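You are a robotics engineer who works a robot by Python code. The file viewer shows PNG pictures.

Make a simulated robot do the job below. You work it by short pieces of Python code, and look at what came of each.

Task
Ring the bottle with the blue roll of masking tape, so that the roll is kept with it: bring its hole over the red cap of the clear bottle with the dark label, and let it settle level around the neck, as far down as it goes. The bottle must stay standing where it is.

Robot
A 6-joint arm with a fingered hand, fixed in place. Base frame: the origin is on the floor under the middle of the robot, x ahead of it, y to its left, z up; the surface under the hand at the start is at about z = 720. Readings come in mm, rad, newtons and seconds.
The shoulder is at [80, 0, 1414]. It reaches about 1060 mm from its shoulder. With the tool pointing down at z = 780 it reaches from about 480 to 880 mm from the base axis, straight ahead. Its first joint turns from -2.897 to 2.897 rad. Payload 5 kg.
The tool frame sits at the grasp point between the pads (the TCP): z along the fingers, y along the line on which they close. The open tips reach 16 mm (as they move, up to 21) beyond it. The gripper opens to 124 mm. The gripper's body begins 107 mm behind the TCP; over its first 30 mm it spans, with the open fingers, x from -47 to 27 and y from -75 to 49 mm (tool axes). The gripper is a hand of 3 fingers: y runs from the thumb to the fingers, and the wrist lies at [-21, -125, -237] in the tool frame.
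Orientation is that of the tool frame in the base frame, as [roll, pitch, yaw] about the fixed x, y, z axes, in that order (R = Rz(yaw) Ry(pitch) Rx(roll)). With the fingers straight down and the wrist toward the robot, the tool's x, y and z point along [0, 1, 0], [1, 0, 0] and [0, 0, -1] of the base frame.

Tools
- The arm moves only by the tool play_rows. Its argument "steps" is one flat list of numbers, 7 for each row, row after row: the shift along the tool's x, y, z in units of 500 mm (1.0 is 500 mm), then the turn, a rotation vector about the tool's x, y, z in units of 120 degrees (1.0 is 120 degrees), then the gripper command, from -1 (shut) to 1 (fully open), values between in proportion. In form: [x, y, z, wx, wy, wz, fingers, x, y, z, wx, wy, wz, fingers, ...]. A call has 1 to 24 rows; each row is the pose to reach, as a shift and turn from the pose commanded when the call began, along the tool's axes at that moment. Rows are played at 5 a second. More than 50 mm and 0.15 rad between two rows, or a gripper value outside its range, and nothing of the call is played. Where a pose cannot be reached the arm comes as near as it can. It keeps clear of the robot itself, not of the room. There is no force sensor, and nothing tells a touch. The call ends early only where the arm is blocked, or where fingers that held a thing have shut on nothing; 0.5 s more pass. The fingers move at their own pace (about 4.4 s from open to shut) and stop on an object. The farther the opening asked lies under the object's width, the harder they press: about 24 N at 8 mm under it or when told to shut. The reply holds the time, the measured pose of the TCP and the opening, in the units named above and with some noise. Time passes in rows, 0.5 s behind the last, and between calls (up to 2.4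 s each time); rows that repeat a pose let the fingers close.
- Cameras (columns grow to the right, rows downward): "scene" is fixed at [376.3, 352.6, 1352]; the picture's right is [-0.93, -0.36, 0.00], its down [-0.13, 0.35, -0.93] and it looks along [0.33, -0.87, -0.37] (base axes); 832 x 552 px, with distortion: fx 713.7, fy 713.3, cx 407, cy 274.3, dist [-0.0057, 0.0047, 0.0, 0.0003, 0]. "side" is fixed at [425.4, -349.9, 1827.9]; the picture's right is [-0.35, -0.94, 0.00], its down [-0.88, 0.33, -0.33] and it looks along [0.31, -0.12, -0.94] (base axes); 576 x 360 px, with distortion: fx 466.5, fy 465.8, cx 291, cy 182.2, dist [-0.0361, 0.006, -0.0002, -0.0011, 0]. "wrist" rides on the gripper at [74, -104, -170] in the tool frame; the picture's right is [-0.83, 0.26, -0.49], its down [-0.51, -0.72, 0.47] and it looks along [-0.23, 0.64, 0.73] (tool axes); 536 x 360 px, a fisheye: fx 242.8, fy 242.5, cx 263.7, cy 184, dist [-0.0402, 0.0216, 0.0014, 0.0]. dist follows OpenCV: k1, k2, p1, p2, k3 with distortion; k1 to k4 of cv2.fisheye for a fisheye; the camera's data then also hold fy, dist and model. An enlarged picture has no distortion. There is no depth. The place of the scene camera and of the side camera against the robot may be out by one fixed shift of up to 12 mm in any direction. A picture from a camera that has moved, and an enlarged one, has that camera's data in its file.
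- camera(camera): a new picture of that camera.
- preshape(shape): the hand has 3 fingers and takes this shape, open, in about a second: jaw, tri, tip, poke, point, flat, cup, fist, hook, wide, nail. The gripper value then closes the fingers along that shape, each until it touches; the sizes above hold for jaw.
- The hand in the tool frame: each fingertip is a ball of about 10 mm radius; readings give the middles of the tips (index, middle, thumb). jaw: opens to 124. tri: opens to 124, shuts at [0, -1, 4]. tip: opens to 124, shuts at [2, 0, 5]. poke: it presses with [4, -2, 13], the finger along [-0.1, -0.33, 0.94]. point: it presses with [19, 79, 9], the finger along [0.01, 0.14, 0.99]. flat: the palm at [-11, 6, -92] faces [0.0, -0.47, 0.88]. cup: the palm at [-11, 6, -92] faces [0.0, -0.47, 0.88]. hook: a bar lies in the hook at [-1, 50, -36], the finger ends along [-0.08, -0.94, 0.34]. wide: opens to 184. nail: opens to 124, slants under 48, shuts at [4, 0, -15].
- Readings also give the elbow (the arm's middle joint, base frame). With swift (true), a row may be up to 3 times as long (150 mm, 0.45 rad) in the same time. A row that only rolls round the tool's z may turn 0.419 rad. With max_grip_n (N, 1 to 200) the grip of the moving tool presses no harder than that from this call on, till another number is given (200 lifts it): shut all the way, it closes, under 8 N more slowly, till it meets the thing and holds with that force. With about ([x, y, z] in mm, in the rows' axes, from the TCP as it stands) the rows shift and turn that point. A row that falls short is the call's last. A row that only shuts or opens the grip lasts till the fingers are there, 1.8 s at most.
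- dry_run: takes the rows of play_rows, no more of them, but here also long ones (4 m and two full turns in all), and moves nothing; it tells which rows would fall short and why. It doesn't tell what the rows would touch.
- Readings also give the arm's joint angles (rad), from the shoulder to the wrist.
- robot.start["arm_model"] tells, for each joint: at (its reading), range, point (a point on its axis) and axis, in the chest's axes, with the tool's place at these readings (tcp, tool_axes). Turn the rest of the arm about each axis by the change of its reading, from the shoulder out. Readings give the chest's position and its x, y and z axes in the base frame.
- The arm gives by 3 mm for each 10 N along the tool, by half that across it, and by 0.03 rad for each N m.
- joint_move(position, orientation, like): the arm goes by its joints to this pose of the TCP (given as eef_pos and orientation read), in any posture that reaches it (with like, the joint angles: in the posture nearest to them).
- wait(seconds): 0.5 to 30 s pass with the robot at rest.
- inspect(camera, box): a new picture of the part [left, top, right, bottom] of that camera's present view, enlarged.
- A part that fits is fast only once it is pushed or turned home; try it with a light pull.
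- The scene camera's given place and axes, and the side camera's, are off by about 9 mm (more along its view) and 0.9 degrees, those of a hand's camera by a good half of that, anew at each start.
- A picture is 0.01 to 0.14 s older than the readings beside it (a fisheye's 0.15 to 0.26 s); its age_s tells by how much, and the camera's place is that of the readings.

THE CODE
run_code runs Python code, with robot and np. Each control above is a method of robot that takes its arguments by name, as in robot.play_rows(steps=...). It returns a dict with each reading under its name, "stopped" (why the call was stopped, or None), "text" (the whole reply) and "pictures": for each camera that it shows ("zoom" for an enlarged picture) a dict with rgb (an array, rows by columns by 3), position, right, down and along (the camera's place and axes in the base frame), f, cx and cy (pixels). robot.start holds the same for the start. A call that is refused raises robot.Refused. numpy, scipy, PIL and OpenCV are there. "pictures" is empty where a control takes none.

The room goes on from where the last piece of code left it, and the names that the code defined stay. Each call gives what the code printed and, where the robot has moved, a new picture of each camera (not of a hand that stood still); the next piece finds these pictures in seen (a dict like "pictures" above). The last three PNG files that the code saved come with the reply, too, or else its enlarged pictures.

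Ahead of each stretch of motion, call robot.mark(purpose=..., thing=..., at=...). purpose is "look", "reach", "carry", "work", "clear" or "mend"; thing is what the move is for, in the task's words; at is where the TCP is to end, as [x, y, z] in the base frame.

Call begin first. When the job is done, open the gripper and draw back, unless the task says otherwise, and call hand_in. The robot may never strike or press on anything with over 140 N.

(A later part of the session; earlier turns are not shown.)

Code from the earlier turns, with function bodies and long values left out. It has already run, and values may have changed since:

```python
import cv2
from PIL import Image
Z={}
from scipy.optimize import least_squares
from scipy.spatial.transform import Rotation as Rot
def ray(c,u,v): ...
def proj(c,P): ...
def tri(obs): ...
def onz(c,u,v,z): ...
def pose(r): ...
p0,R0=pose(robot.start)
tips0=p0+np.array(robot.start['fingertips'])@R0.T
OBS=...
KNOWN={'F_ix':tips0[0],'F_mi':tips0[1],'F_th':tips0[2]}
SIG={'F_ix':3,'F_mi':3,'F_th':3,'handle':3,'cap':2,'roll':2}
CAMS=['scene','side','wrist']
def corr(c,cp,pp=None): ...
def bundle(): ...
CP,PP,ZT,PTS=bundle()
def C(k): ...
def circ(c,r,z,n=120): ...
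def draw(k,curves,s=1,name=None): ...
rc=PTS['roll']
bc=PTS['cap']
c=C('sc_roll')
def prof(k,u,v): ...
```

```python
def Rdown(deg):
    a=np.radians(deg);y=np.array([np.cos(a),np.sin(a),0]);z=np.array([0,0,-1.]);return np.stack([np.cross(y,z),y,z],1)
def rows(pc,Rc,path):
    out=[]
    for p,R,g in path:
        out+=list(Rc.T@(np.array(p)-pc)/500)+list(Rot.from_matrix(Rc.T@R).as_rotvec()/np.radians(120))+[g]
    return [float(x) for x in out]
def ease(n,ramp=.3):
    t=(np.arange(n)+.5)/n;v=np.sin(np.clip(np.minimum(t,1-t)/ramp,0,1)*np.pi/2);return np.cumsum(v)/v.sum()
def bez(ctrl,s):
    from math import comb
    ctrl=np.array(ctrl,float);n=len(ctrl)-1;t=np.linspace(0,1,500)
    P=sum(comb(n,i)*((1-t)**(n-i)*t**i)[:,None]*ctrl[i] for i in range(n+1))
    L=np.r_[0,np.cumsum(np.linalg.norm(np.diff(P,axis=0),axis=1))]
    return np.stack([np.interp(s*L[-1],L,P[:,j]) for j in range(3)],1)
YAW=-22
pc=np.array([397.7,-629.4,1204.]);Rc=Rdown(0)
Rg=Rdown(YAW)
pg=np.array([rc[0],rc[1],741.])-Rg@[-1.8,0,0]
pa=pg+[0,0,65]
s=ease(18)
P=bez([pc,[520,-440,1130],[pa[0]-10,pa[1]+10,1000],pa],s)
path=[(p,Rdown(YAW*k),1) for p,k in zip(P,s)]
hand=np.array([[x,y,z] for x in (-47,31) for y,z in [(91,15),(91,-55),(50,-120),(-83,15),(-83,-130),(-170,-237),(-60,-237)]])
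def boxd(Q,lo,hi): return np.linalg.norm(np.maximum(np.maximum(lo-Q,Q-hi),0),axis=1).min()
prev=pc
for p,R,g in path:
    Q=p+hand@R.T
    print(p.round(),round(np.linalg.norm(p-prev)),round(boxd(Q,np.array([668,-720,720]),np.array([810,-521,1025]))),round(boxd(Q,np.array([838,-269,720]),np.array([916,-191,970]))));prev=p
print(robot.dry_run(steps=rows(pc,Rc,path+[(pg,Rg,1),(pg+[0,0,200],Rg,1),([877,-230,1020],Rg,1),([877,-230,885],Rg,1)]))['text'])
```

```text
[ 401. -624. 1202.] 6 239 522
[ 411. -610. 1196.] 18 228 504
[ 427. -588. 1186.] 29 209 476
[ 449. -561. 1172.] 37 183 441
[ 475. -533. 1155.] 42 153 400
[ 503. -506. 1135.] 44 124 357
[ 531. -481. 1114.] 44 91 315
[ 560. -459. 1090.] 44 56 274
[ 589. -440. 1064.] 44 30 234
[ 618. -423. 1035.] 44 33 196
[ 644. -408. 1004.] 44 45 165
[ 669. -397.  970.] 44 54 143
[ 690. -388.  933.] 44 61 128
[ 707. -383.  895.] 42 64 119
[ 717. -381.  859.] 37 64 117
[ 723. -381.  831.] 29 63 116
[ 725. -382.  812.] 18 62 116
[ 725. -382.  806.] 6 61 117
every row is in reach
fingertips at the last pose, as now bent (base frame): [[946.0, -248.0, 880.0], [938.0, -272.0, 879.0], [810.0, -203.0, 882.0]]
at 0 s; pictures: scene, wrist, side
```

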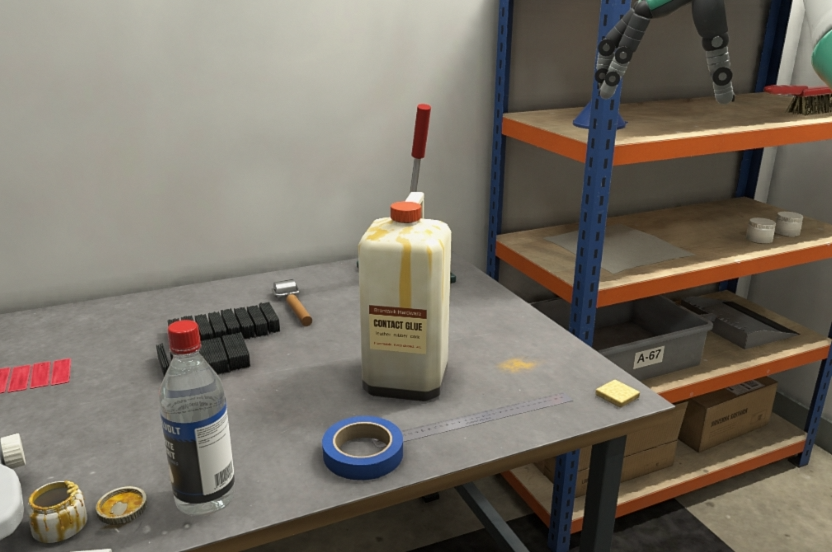

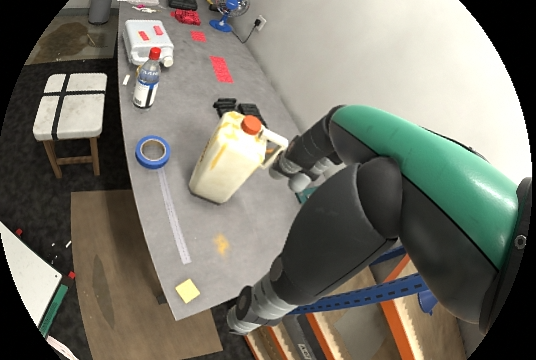

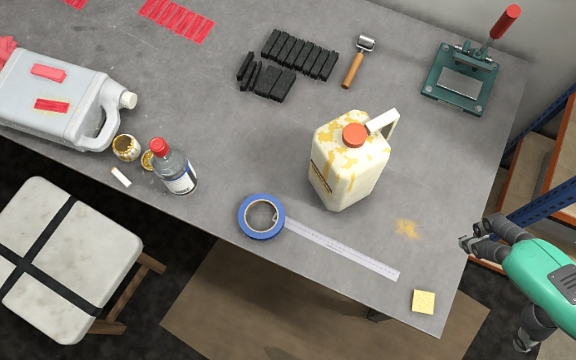

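```python
s=ease(19)
P=bez([pc,[510,-410,1150],[pa[0]-10,pa[1]+15,1010],pa],s)
path=[(p,Rdown(YAW*k),1) for p,k in zip(P,s)]
print(min(boxd(p+hand@R.T,np.array([668,-720,720]),np.array([810,-521,1025])) for p,R,g in path))
def play(path,**kw):
    global pc,Rc,last
    last=robot.play_rows(steps=rows(pc,Rc,path),**kw)
    pc,Rc=np.array(path[-1][0],float),path[-1][1]
    print('cmd',pc,'stopped',last['stopped']);print(last['text'])
robot.mark(purpose='reach',thing='blue roll of masking tape',at=[float(x) for x in pg])
play(path)
```

```text
44.20978529161594
cmd [ 725.023 -381.843  806.   ] stopped None
time_s: 4.2
eef_pos: [724.9, -381.4, 806.1]
orientation: [-3.138, 0.001, 1.187]
opening: 123.8
shape: jaw
fingertips: [[9.5, 71.4, 3.8], [-16.6, 72.4, 5.4], [-0.2, -71.9, 1.2]]
joint angles: [0.597, 0.59, 0.0, 0.953, 0.159, -0.916, -0.271]
elbow: [298.4, -146.3, 1091.9]
joints allow a turn about the tool's z of: [1.222, -0.698]
chest position: [-0.1, -0.2, 1416.7]
chest axes: [[1.0, 0.0, -0.0001], [0.0, 1.0, 0.0001], [0.0001, -0.0001, 1.0]]
at 4 s; pictures: scene, wrist, side
```

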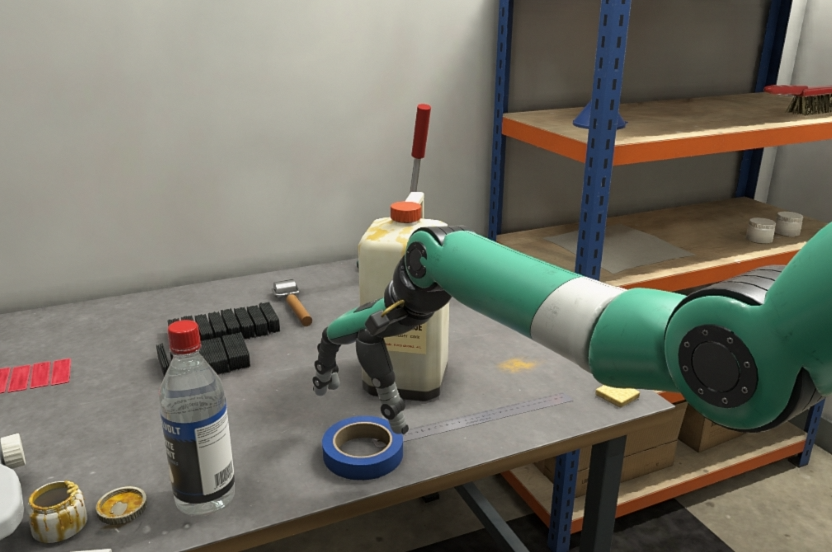

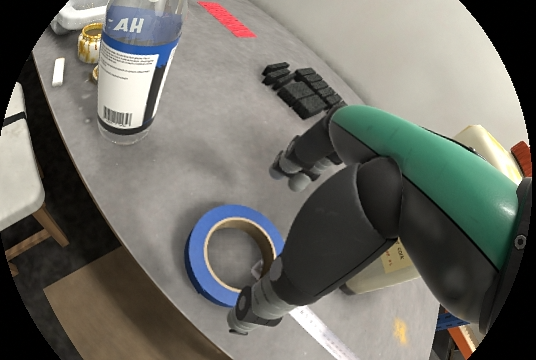

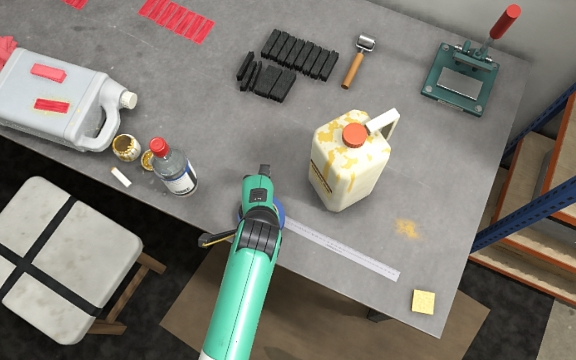

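```python
def zoom(name,cam,box,pid):
    r=robot.inspect(camera=cam,box=box);c=r['pictures']['zoom'];c['cam']=cam;c['pid']=pid
    c['tool']=pose(r) if 'eef_pos' in r else pose(last);Z[name]=c;return r
r=zoom('sc1','scene',[285,335,445,490],1);print(r['text'])
zoom('wr1','wrist',[170,135,340,345],1)
zoom('wr1r','wrist',[190,0,280,60],1)
p1,R1=pose(last)
def ball(k,P,r=10):
    c=C(k);d=P-c['position'];d/=np.linalg.norm(d);a=np.cross(d,[0,0,1]);a/=np.linalg.norm(a);b=np.cross(d,a);t=np.linspace(0,2*np.pi,40)[:,None]
    return P+r*(a*np.cos(t)+b*np.sin(t))
HT={n:R0.T@(PTS[n]-p0) for n in ['th_d','th_p','ix_p','ix_d']}
tips1=p1+np.array(last['fingertips'])@R1.T
for k in ('sc1','wr1'):
    draw(k,[circ(rc,56.2,rc[2]),circ(rc,38,rc[2])]+[ball(k,t) for t in tips1]+[ball(k,p1+R1@h,1) for h in HT.values()],2)
draw('wr1r',[ball('wr1r',PTS[n],5) for n in ('hole1','hole3','T_sp3')],2)
```

```text
3.55 times; it has an f, cx and cy of its own
Traceback (most recent call last):
  File "code12", line 15, in <module>
    draw(k,[circ(rc,56.2,rc[2]),circ(rc,38,rc[2])]+[ball(k,t) for t in tips1]+[ball(k,p1+R1@h,1) for h in HT.values()],2)
                                                    ~~~~^^^^^
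  File "code12", line 10, in ball
    c=C(k);d=P-c['position'];d/=np.linalg.norm(d);a=np.cross(d,[0,0,1]);a/=np.linalg.norm(a);b=np.cross(d,a);t=np.linspace(0,2*np.pi,40)[:,None]
  File "code9", line 2, in C
    def C(k): return corr(Z[k],CP,PP)
                     ~~~~^^^^^^^^^^^^
  File "code8", line 36, in corr
    q=pp[6*c['pid']:6*c['pid']+6];dt=dt+q[:3];dr=dr+q[3:]
                                     ~~^~~~~~
ValueError: operands could not be broadcast together with shapes (3,) (0,)
at 4 s; pictures: sc1.png
```

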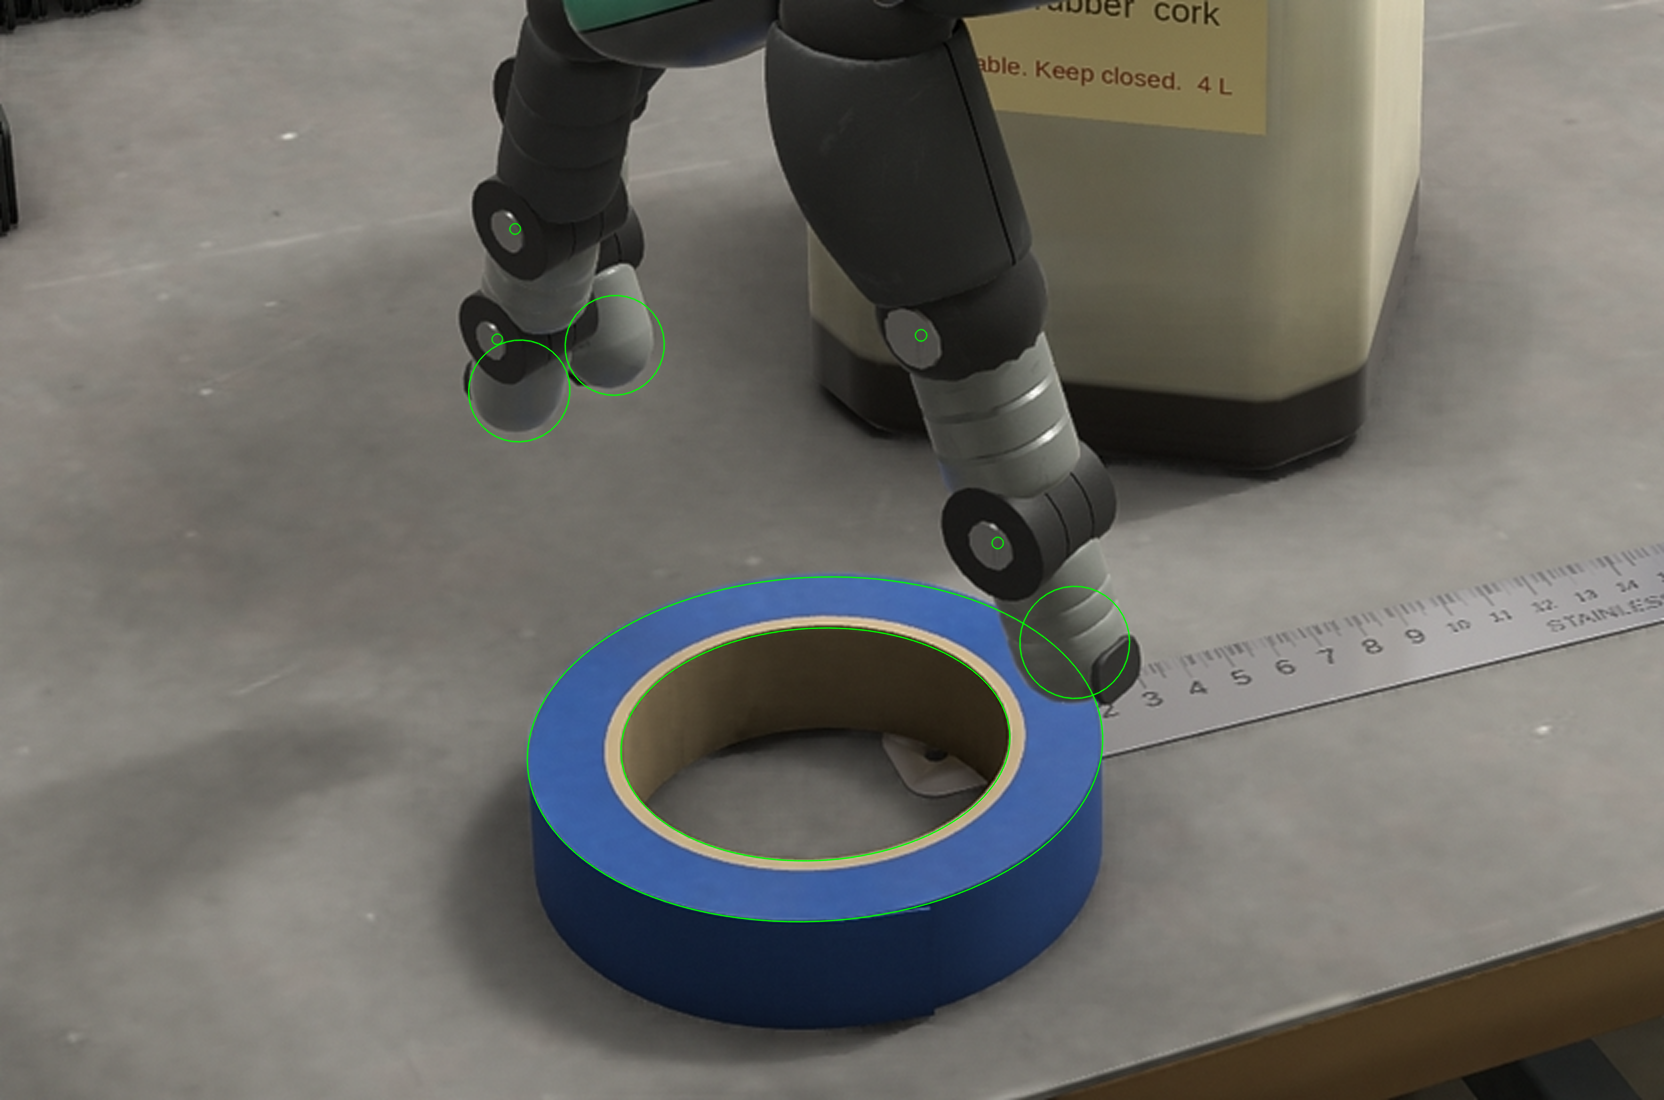

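```python
def C(k): return corr(Z[k],CP,np.r_[PP,np.zeros(60)])
draw('wr1',[circ(rc,56.2,rc[2]),circ(rc,38,rc[2])]+[ball('wr1',t) for t in tips1]+[ball('wr1',p1+R1@h,1) for h in HT.values()],2)
draw('wr1r',[ball('wr1r',PTS[n],5) for n in ('hole1','hole3','T_sp3')],2)
for k in ('wr_roll','wr_hand','wr1','wr1r'):
    c=Z[k];p,R=c['tool'];print(R.T@(c['position']-p),R.T@c['along'],R.T@c['right'])
```

```text
[  73.146 -103.732 -168.412] [-0.23   0.64   0.733] [-0.83   0.264 -0.491]
[  73.146 -103.732 -168.412] [-0.23   0.64   0.733] [-0.83   0.264 -0.491]
[  72.599 -103.231 -171.703] [-0.232  0.642  0.731] [-0.828  0.263 -0.494]
[  72.599 -103.231 -171.703] [-0.232  0.642  0.731] [-0.828  0.263 -0.494]
at 4 s; pictures: wr1.png, wr1r.png
```

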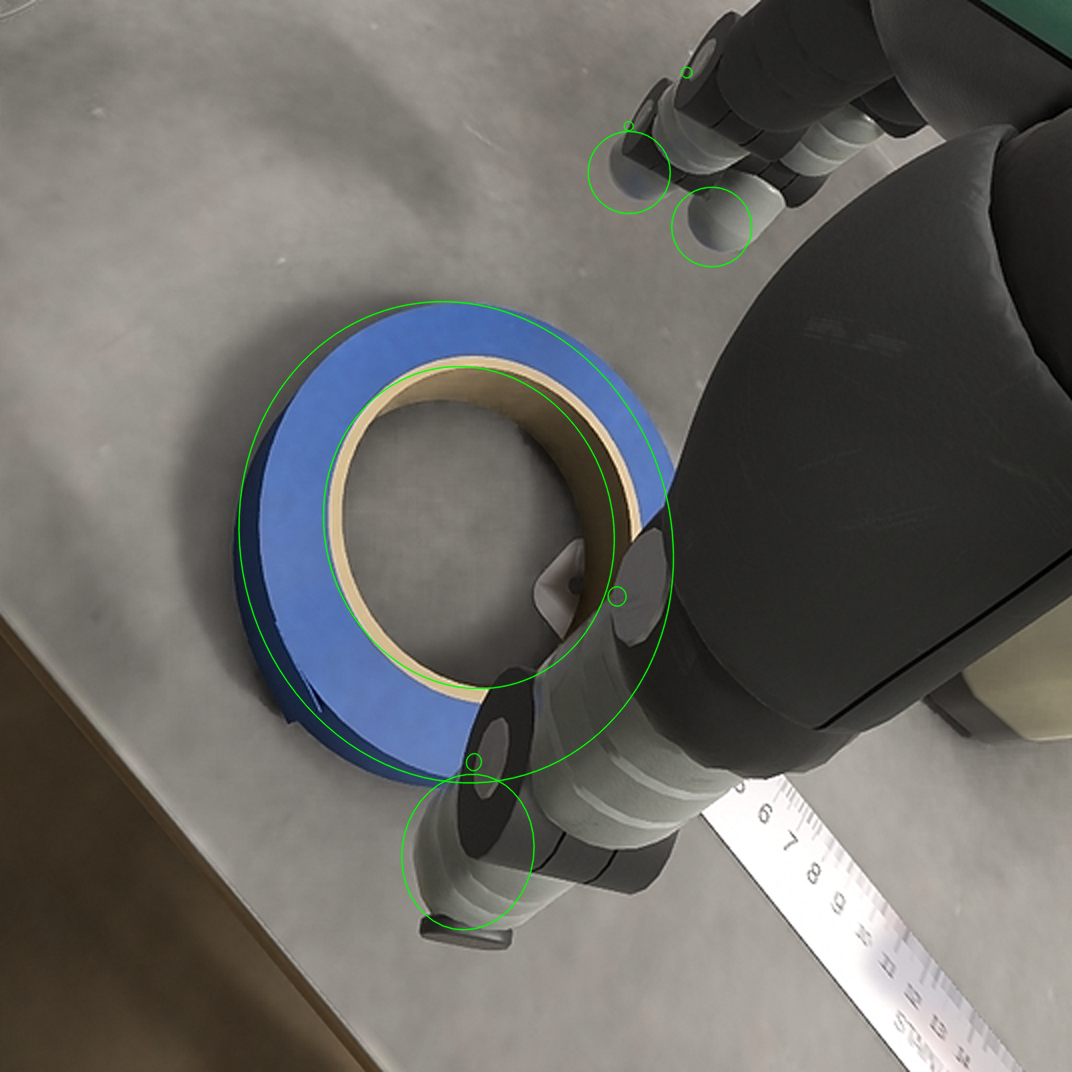

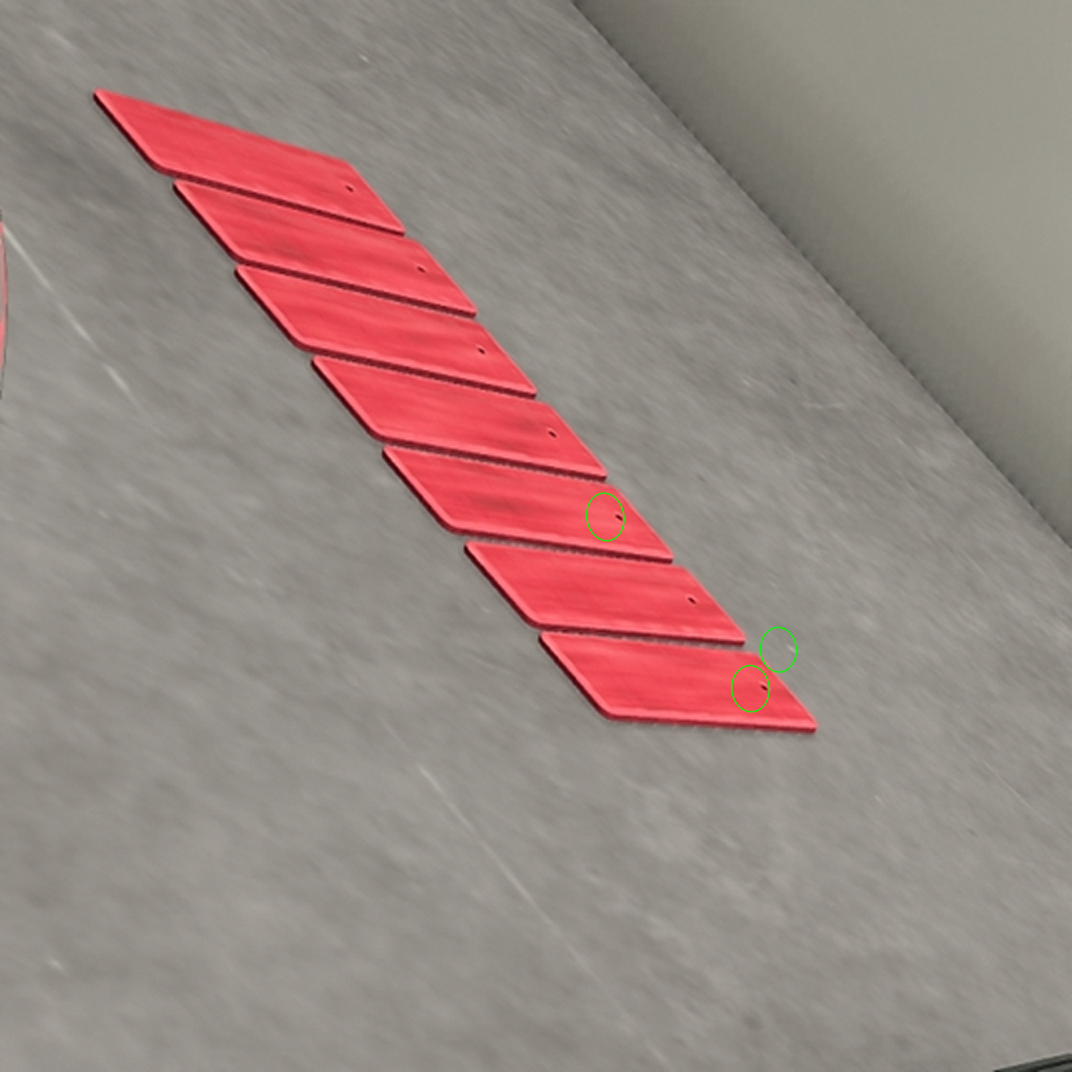

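```python
from scipy.ndimage import map_coordinates
WT=np.array([74,-104,-170.]);WR=np.stack([R0.T@Z['wr_roll'][a] for a in ('right','down','along')],1)
POSES={0:(np.array([397.8,-629.4,1204]),Rdown(0)),1:((p1+pa)/2,Rot.from_matrix([R1,Rg]).mean().as_matrix())}
def tp(i,pp):
    p,R=POSES[i];q=np.r_[pp,np.zeros(90)][6*i:6*i+6];return p+q[:3],Rot.from_rotvec(q[3:]).as_matrix()@R
def corr(c,cp,pp):
    i=CAMS.index(c['cam']);dt=cp[6*i:6*i+3];M=Rot.from_rotvec(cp[6*i+3:6*i+6]).as_matrix();d=dict(c)
    if c['cam']=='wrist':
        p,R=tp(c['pid'],pp);d['position']=p+R@(WT+dt);A=R@M@WR
        for j,a in enumerate(('right','down','along')): d[a]=A[:,j]
    else:
        d['position']=c['position']+dt
        for a in ('right','down','along'): d[a]=M@c[a]
    return d
def C(k): return corr(Z[k],CP,PP)
def core_edge(k,cen,rmax,ex=None):
    # border between the light cardboard core and the blue top face
    im=Z[k]['rgb'].astype(float);f=cv2.GaussianBlur(im[...,2]-im[...,0],(0,0),.7);out=[]
    for a in np.linspace(0,2*np.pi,60,endpoint=False):
        t=np.arange(10,rmax,.25);u=cen[0]+t*np.cos(a);v=cen[1]+t*np.sin(a)
        g=map_coordinates(f,[v,u],order=1);rr=map_coordinates(im[...,0],[v,u],order=1)
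        j=np.where((g[:-1]<35)&(g[1:]>=35))[0]
        for jj in j[:1]:
            if jj>10 and rr[jj-9]>140 and g[jj-9]<-15: out.append((u[jj],v[jj]))
    return np.array(out)
EDG={'sc_roll':core_edge('sc_roll',(404,248),200),'si_roll':core_edge('si_roll',(282,170),120),'wr_roll':core_edge('wr_roll',(278,265),130),'wr1':core_edge('wr1',(243,263),120)}
print({k:len(v) for k,v in EDG.items()})
OBS.pop('roll')
OBS['hole1'].append(('wr1r',381.7,343.2));OBS['hole3'].append(('wr1r',309.3,258.3));OBS['T_sp3'].append(('wr1r',395.5,324))
OBS['th_d']+=[('sc1',495.5,272.5),('wr1',245.5,379)];OBS['th_p']+=[('sc1',456.5,169),('wr1',320,293.5)]
OBS['ix_p']+=[('sc1',253.5,115.5),('wr1',351.5,29.5)];OBS['ix_d']+=[('sc1',245.3,170),('wr1',322,57)]
OBS['F_ix']+=[('sc1',258,194),('wr1',320.5,82.5)];OBS['F_mi']+=[('sc1',305,171.5),('wr1',360,108.5)];OBS['F_th']+=[('sc1',535,322)]
HANDP=['th_d','th_p','ix_p','ix_d','mi_p','mi_d','F_ix','F_mi','F_th']
FT=dict(zip(['F_ix','F_mi','F_th'],np.array(robot.start['fingertips'])))
INIT={n:(R0.T@(PTS[n]-p0) if n in HANDP else PTS[n]) for n in OBS}
def rays(c,uv):
    d=np.outer((uv[:,0]-c['cx'])/c['f'],c['right'])+np.outer((uv[:,1]-c['cy'])/c['f'],c['down'])+c['along'];return d
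def ringres(c,uv,cen,n,r):
    d=rays(c,uv);t=((cen-c['position'])@n)/(d@n);Q=c['position']+d*t[:,None]
    return (np.linalg.norm(Q-cen,axis=1)-r)*c['f']/t
def bundle(show=True):
    names=list(OBS);npose=len(POSES)
    X0=[INIT[n] if n in INIT else tri([(C(k),u,v) for k,u,v in OBS[n]])[0] for n in names]
    x0=np.concatenate([CP,[720,724,-383,747,0,0,41],np.zeros(6*npose),np.ravel(X0)])
    used={k for n in names for k,u,v in OBS[n]}|set(EDG)
    def res(x,show=False):
        cp=x[:18];zt=x[18];rl=x[19:25];pp=x[25:25+6*npose];X=x[25+6*npose:].reshape(-1,3);r=[]
        Cc={k:corr(Z[k],cp,pp) for k in used};T={i:tp(i,pp) for i in POSES}
        for n,P in zip(names,X):
            e=[proj(Cc[k],T[Z[k]['pid']][0]+T[Z[k]['pid']][1]@P if n in HANDP else P)[0]-[u,v] for k,u,v in OBS[n]]
            r+=list(np.ravel(e)/SIG.get(n,.7))
            if show: print(n,P.round(1),np.round(np.ravel(e),1))
            if n in FT: r+=list((P-FT[n])/1.)
            if n.startswith('T_'): r.append((P[2]-zt)/0.7)
        nn=np.array([rl[3],rl[4],1]);nn/=np.linalg.norm(nn)
        for k,uv in EDG.items():
            e=ringres(Cc[k],uv,rl[:3],nn,rl[5]);r+=list(e/2.5)
            if show: print(k,e.mean().round(2),e.std().round(2))
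        for i,(st,sr) in enumerate([(9,.012),(9,.012),(5,.007)]):
            r+=list(cp[6*i:6*i+3]/st)+list(cp[6*i+3:6*i+6]/sr)
        r+=list((pp.reshape(-1,6)/[.8,.8,.8,.003,.003,.003]).ravel())
        return np.array(r)
    s=least_squares(res,x0,x_scale='jac',loss='soft_l1',f_scale=2)
    res(s.x,show);sd=np.sqrt(np.diag(np.linalg.inv(s.jac.T@s.jac)))
    print('cams',s.x[:18].reshape(3,6),'table',s.x[18],'roll',s.x[19:25],sd[19:25],'pp',s.x[25:25+6*npose].reshape(-1,6))
    return s.x[:18],s.x[25:25+6*npose],s.x[18],s.x[19:25],dict(zip(names,s.x[25+6*npose:].reshape(-1,3)))
CP,PP,ZT,RL,INIT=bundle()
p,R=tp(1,PP);print('roll in tool',R.T@(RL[:3]-p))
```

```text
{'sc_roll': 60, 'si_roll': 60, 'wr_roll': 60, 'wr1': 44}
cap [ 876.  -231.2  967.4] [-0.3 -0.  -0.3  1.2  1.4 -0.3]
T_corner [ 319.  -671.6  720.3] [-0.5 -0.4 -0.4  1.1  0.1  0.4]
T_rul1 [ 470.3 -630.3  721.4] [-0.2 -0.1 -0.5 -0.6 -0.2  1.2]
T_rul2 [ 487.5 -648.8  721.3] [-0.2  0.1  0.3 -0.1 -0.3  0.2]
T_sp1 [ 410.8 -726.8  721.1] [-0.2  0.   0.5 -0.1 -0.5  0. ]
T_sp2 [ 475.1 -706.6  721. ] [ 0.4  0.1 -0.4 -0.4  0.2 -0. ]
jugcap [ 740.4 -595.5 1022.2] [ 0.5  0.6 -0.4  0.   0.8 -0.6]
hole1 [1316.1 -432.1  722.8] [-0.1  0.1  0.3  0.  -0.2 -0.4  0.2  0.1]
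hole3 [1363.3 -390.3  722.9] [ 0.1  0.1  0.1 -0.   0.2  0.1 -0.3 -0.2]
T_sp3 [1353.4 -443.2  720.9] [ 0.3  0.4 -0.2 -0.1  0.4 -0.8  0.1  0. ]
handle [ 986.5 -710.2  732.1] [ 0.6  0.2 -0.7 -0.9]
th_d [ 13.4 -65.5 -23.6] [ 0.8  0.2 -0.1 -0.1  0.4 -0.2 -0.2  0.3  0.4 -0.5]
th_p [ 19.3 -53.  -64. ] [ 0.1  0.  -0.2 -0.   0.5 -0.   0.1 -0.3]
ix_p [ 22.6  54.  -45.2] [-0.3 -0.3  0.2  0.1 -0.6  0.4 -0.  -0.6 -0.8  0.6]
ix_d [ 20.   64.4 -15.5] [ 0.4 -0.1  0.2  0.1  0.2 -1.5 -0.8 -0.2 -1.2  0.9]
mi_p [ -3.9  78.4 -51.4] [-0.5 -0.1  0.4  0.9]
mi_d [ -5.2  80.2 -15.4] [ 0.1  0.  -0.1 -0.3]
F_ix [ 9.1 71.1  3.3] [-1.9  1.7 -1.1 -0.3  3.5  2.6 -1.1 -0.1  1.1 -0.5]
F_mi [-16.3  72.4   5.4] [ 0.9  0.8 -2.1  1.1  1.7  0.5]
F_th [ -0.  -71.9   1.3] [ 4.6  0.9  3.2 -3.1  0.  -1.4 -0.7  0.5]
sc_roll 0.1 0.15
si_roll 0.15 0.13
wr_roll 0.06 0.21
wr1 -0.53 0.31
cams [[ -3.704  11.721 -11.758   0.011   0.005  -0.003]
 [  7.069  -5.055  -1.997   0.004   0.007   0.004]
 [ -4.013   9.117  10.202   0.001  -0.003   0.002]] table 720.9898190681728 roll [ 724.132 -385.34   747.091    0.002    0.011   41.087] [1.064 1.221 1.194 0.004 0.004 0.131] pp [[-0.148 -0.205 -0.048 -0.001  0.001 -0.002]
 [ 0.125  0.165  0.142 -0.    -0.001  0.001]]
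roll in tool [-3.943  0.584 59.102]
at 4 s; pictures: none, as the robot has not moved
```

```python
rc=RL[:3].copy();bc=INIT['cap'].copy()
pg=np.array([rc[0],rc[1],740.5])-Rg@[-1.8,0,0]
s=ease(6,.45)
path=[(np.r_[pa[:2]+(pg-pa)[:2]*min(1,k*2),pa[2]+(pg-pa)[2]*k],Rg,1) for k in s]+[(pg,Rg,-1)]
robot.mark(purpose='reach',thing='blue roll of masking tape',at=[float(x) for x in pg])
play(path,max_grip_n=14)
```

```text
cmd [ 724.807 -383.672  740.5  ] stopped None
time_s: 7.8
eef_pos: [725.0, -383.0, 740.1]
orientation: [3.141, 0.002, 1.186]
opening: 103.1
shape: jaw
fingertips: [[9.0, 61.7, 4.1], [-16.4, 61.9, 4.7], [0.2, -60.9, 4.3]]
joint angles: [0.6, 0.66, 0.0, 0.644, 0.204, -0.679, -0.335]
elbow: [317.0, -158.7, 1110.6]
joints allow a turn about the tool's z of: [0.873, -0.349]
chest position: [-0.2, -0.1, 1416.7]
chest axes: [[1.0, 0.0, 0.0], [0.0, 1.0, 0.0], [0.0, 0.0, 1.0]]
at 8 s; pictures: scene, wrist, side
```

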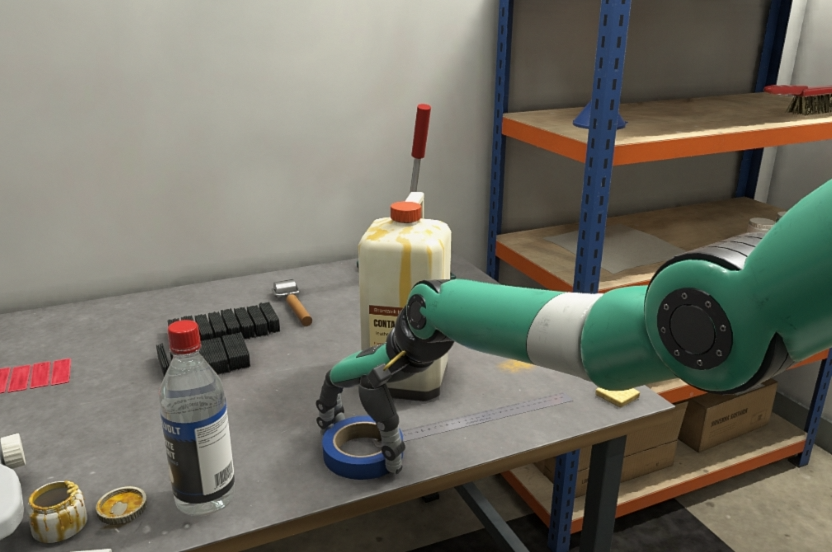

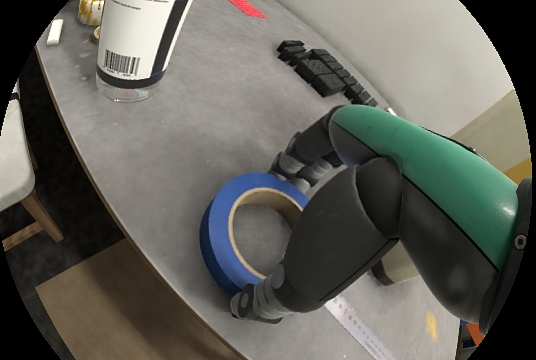

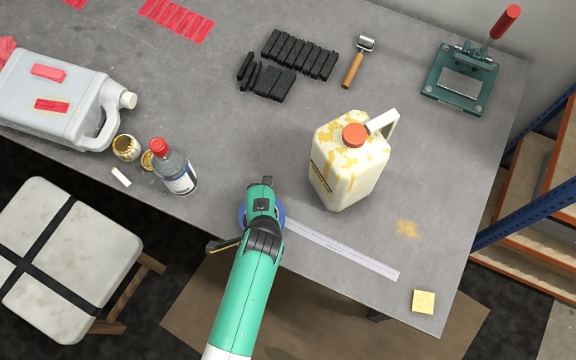

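```python
def addpose(i):
    p,R=pose(last);POSES[i]=((p+pc)/2,Rot.from_matrix([R,Rc]).mean().as_matrix())
addpose(2)
zoom('sc2','scene',[290,350,450,490],2)
zoom('wr2','wrist',[185,135,345,335],2)
def fitring(ed,x0):
    def res(x):
        n=np.array([x[3],x[4],1]);n/=np.linalg.norm(n)
        return np.concatenate([ringres(C(k),uv,x[:3],n,41.05) for k,uv in ed.items()])
    s=least_squares(res,np.r_[x0,0,0],loss='soft_l1',x_scale='jac');print({k:len(v) for k,v in ed.items()},'rms',s.fun.std().round(2));return s.x
ed={k:core_edge(k,proj(C(k),rc)[0],170) for k in ('sc2','wr2')}
x=fitring(ed,rc);p,R=tp(2,PP);print(x,R.T@(x[:3]-p))
```

```text
{'sc2': 46, 'wr2': 36} rms 0.56
[ 725.109 -386.53   746.669    0.004    0.008] [-2.89   1.39  -6.365]
at 8 s; pictures: 029_zoom.png, 030_zoom.png
```

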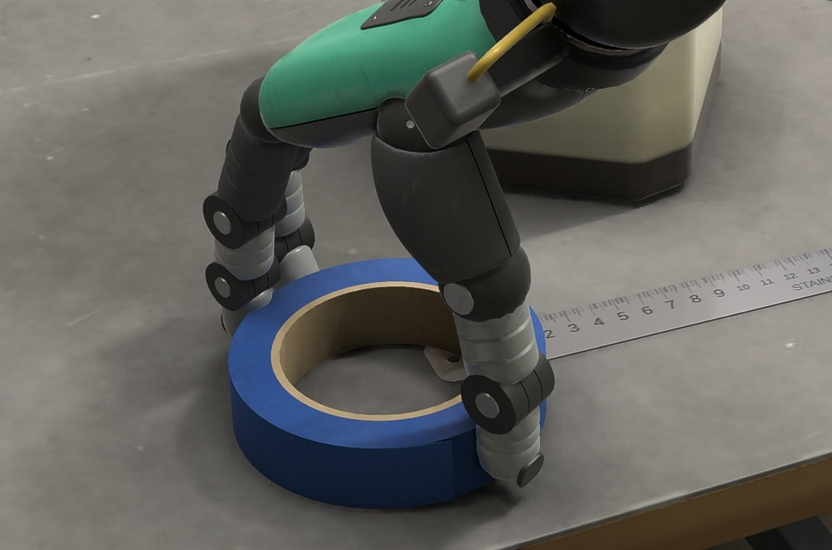

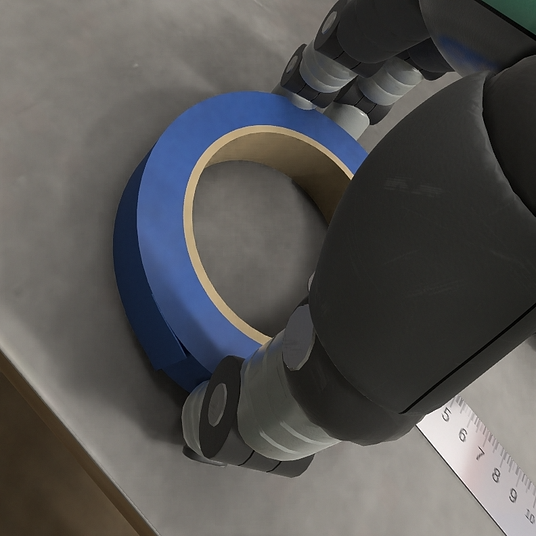

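```python
off=R.T@(x[:3]-p)
pb=np.array([bc[0],bc[1],1004.])-Rg@[off[0],off[1],0]
s=ease(18,.35)
P=bez([pg,pg+[0,0,150],np.r_[pg[:2],1060],np.r_[pb[:2]-[15,15],1075],pb],s)
path=[(q,Rg,-1) for q in P]
def botd(Q):
    pr=np.array([[38.7,z] for z in range(720,876,5)]+[[35.5,890],[26.5,907],[18,925],[18,945],[18,968],[9,968],[0,968]])
    rz=np.stack([np.linalg.norm(Q[:,:2]-bc[:2],axis=1),Q[:,2]],1);return np.linalg.norm(rz[:,None]-pr,axis=2).min()
cl=[botd(np.r_[circ(q+Rg@off,56.5,q[2]-19),circ(q+Rg@off,38,q[2]-19)]) for q in P]
print(np.c_[P,cl,np.linalg.norm(np.diff(np.r_[[pg],P],axis=0),axis=1)].round())
d=robot.dry_run(steps=rows(pc,Rc,path))['text'];print(d)
if min(cl)>22 and 'every row is in reach' in d:
    robot.mark(purpose='carry',thing='blue roll of masking tape',at=[float(pb[0]),float(pb[1]),895.])
    play(path)
```

```text
[[ 725. -384.  745.  122.    4.]
 [ 725. -384.  757.  122.   12.]
 [ 725. -384.  777.  122.   20.]
 [ 725. -383.  802.  121.   26.]
 [ 727. -382.  833.  119.   30.]
 [ 729. -379.  865.  116.   33.]
 [ 733. -375.  898.  109.   34.]
 [ 740. -368.  931.  105.   34.]
 [ 750. -358.  961.  103.   34.]
 [ 763. -344.  989.   88.   34.]
 [ 779. -327. 1012.   69.   34.]
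 [ 800. -306. 1029.   55.   34.]
 [ 822. -284. 1038.   52.   33.]
 [ 843. -262. 1038.   51.   30.]
 [ 860. -245. 1030.   43.   26.]
 [ 870. -234. 1018.   34.   20.]
 [ 875. -229. 1008.   28.   12.]
 [ 876. -228. 1004.   26.    4.]]
every row is in reach
fingertips at the last pose, as now bent (base frame): [[936.0, -243.0, 998.0], [927.0, -266.0, 998.0], [819.0, -205.0, 999.0]]
cmd [ 875.782 -228.029 1004.   ] stopped None
time_s: 11.7
eef_pos: [874.8, -226.9, 1003.0]
orientation: [-3.14, -0.001, 1.186]
opening: 103.0
shape: jaw
fingertips: [[8.1, 62.3, 5.2], [-16.6, 60.3, 4.6], [0.2, -60.9, 4.3]]
joint angles: [0.291, 0.848, 0.0, 1.016, -0.058, -1.223, 0.096]
elbow: [403.7, -96.8, 1168.9]
joints allow a turn about the tool's z of: [1.047, -0.873]
chest position: [-0.0, -0.2, 1416.7]
chest axes: [[1.0, 0.0, -0.0001], [0.0, 1.0, 0.0001], [0.0001, -0.0001, 1.0]]
at 12 s; pictures: scene, wrist, side
```

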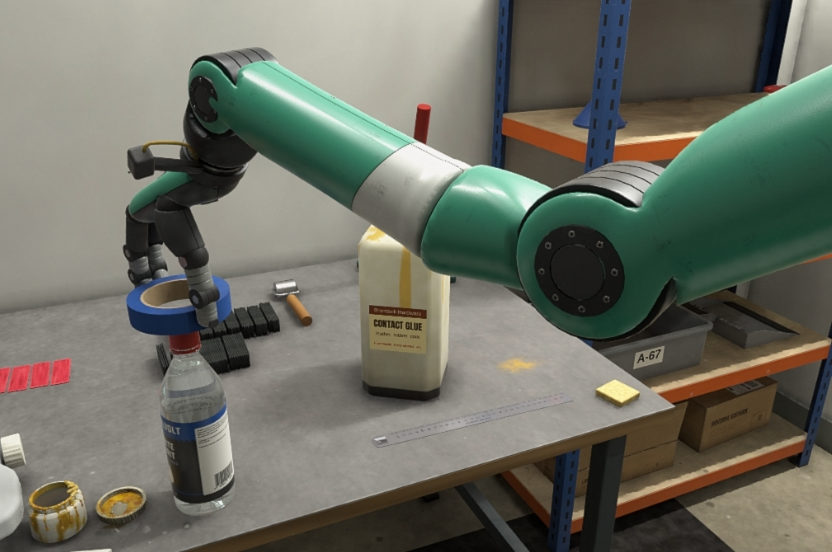

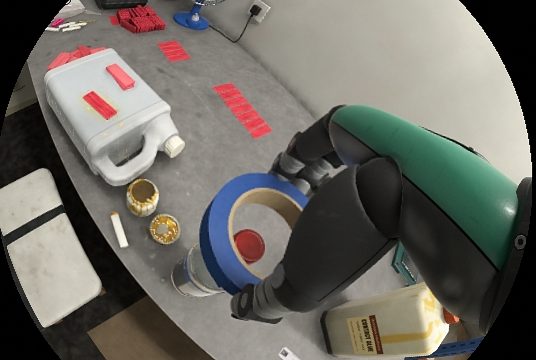

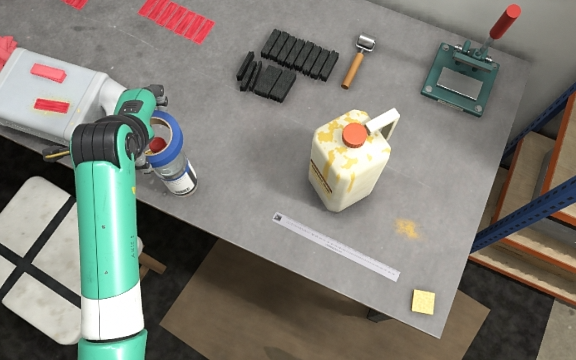

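```python
addpose(3)
zoom('sc3','scene',[70,170,300,360],3)
zoom('wr3','wrist',[165,135,345,335],3)
zoom('si3','side',[110,95,210,200],3)
p,R=tp(3,PP);g=p+R@off
ed={k:core_edge(k,proj(C(k),g)[0],170) for k in ('sc3','wr3','si3')}
x=fitring(ed,g);print(x,R.T@(x[:3]-p),bc)
for k in ('sc3','wr3','si3'):
    draw(k,[circ(bc,16.5,bc[2]),circ(bc,.5,bc[2]),circ(x,41,x[2])]+[ball(k,p+R@[off[0],off[1],z],.7) for z in (-70,-80,-90)],2)
```

```text
{'sc3': 41, 'wr3': 36, 'si3': 32} rms 0.42
[ 875.171 -230.326 1010.561    0.008    0.007] [-2.694  0.956 -7.063] [ 875.989 -231.229  967.382]
at 12 s; pictures: sc3.png, wr3.png, si3.png
```

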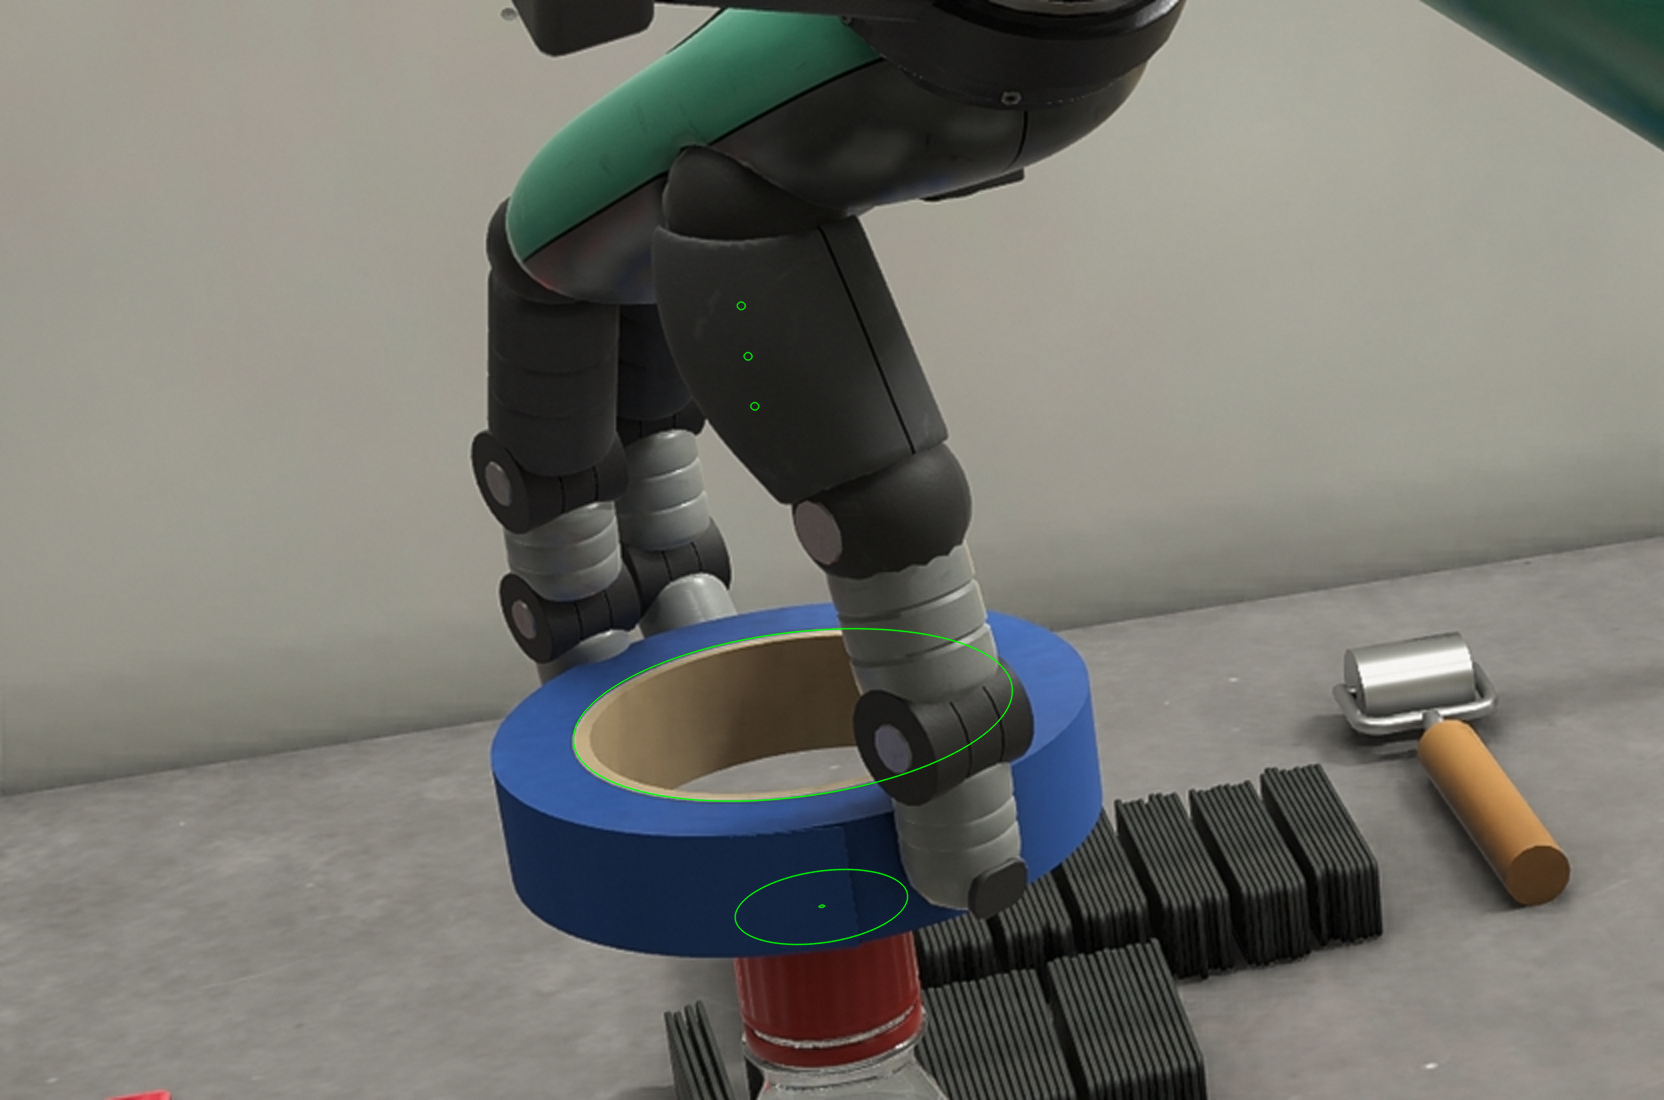

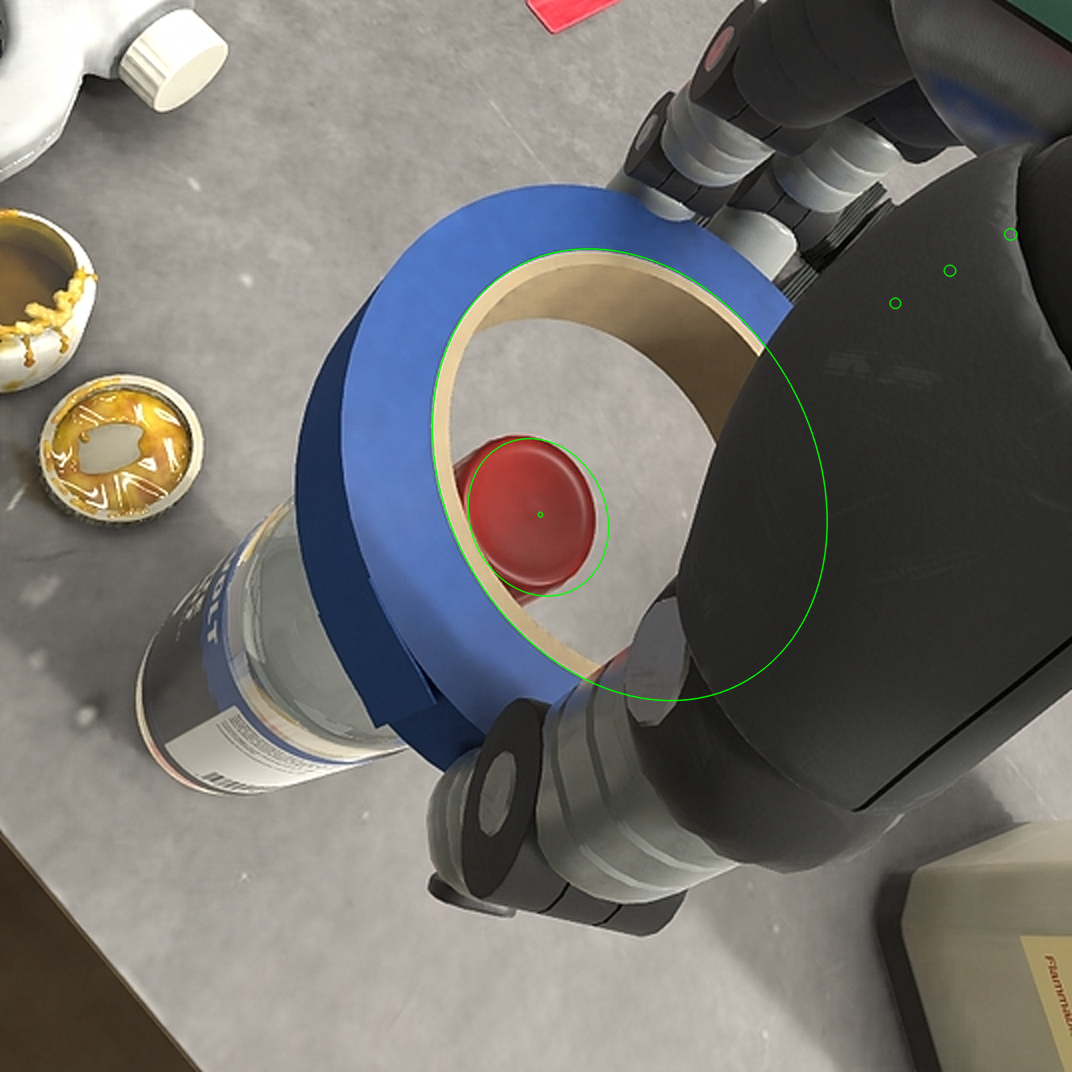

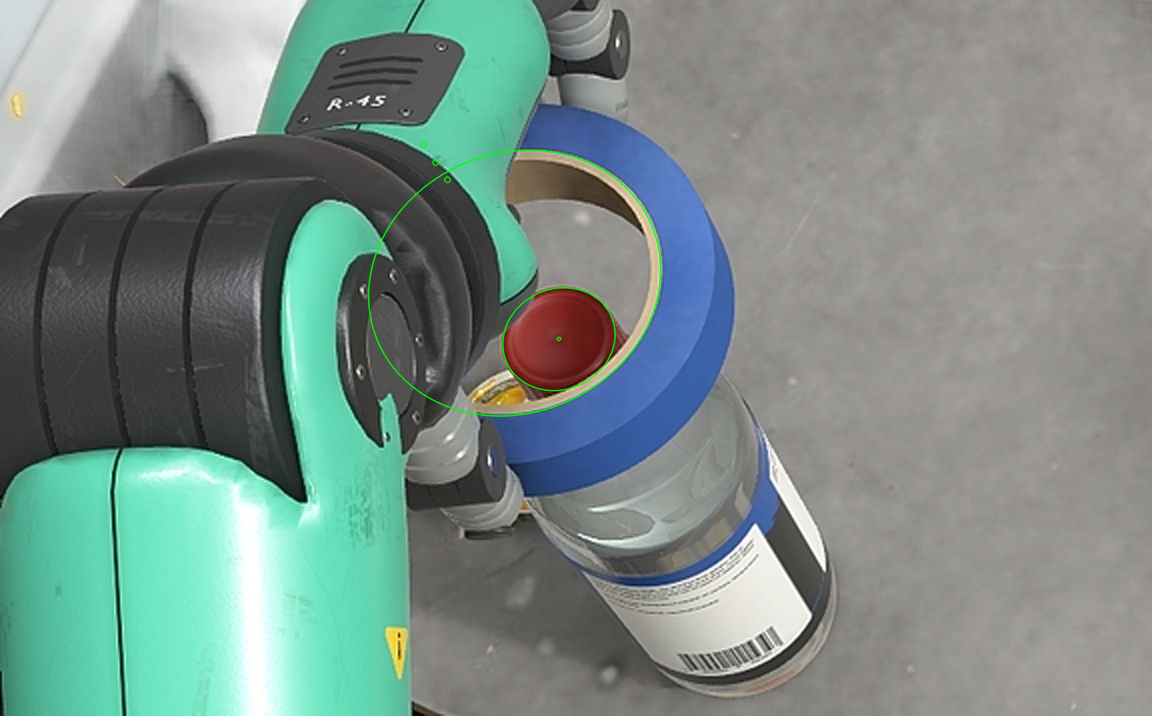

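```python
print(tri([(C('sc_bot'),375,52),(C('si3'),279.3,168.5),(C('wr3'),265.3,254.8)]))
c=C('sc_hand');pz,Rz=tp(0,PP)
for uv in [(345,83),(370,81),(400,72),(430,57),(460,38),(500,18),(507,30),(510,80),(525,125),(551,160),(549,185),(566,220)]:
    o,d=ray(c,*uv);o=Rz.T@(o-pz);d=Rz.T@d;print(uv,(o+d*(0-o[0])/d[0]).round(1))
zoom('sc3b','scene',[145,335,245,435],3)
draw('sc3b',[circ(bc,38,z) for z in (880,870)],2)
```

```text
(array([ 876.619, -230.9  ,  966.657]), [np.float64(0.9575816068619396), np.float64(0.4357929915334334), np.float64(1.279023618482449)])
(345, 83) [  0.   24.7 -87.7]
(370, 81) [  0.   17.6 -88.4]
(400, 72) [  0.    9.5 -91.1]
(430, 57) [  0.    1.6 -95.4]
(460, 38) [   0.    -6.1 -100.8]
(500, 18) [   0.   -16.4 -106.5]
(507, 30) [   0.   -18.8 -103.2]
(510, 80) [  0.  -21.6 -89.4]
(525, 125) [  0.  -27.6 -76.9]
(551, 160) [  0.  -36.2 -67.3]
(549, 185) [  0.  -36.7 -60.2]
(566, 220) [ -0.  -42.9 -50.4]
at 12 s; pictures: sc3b.png
```

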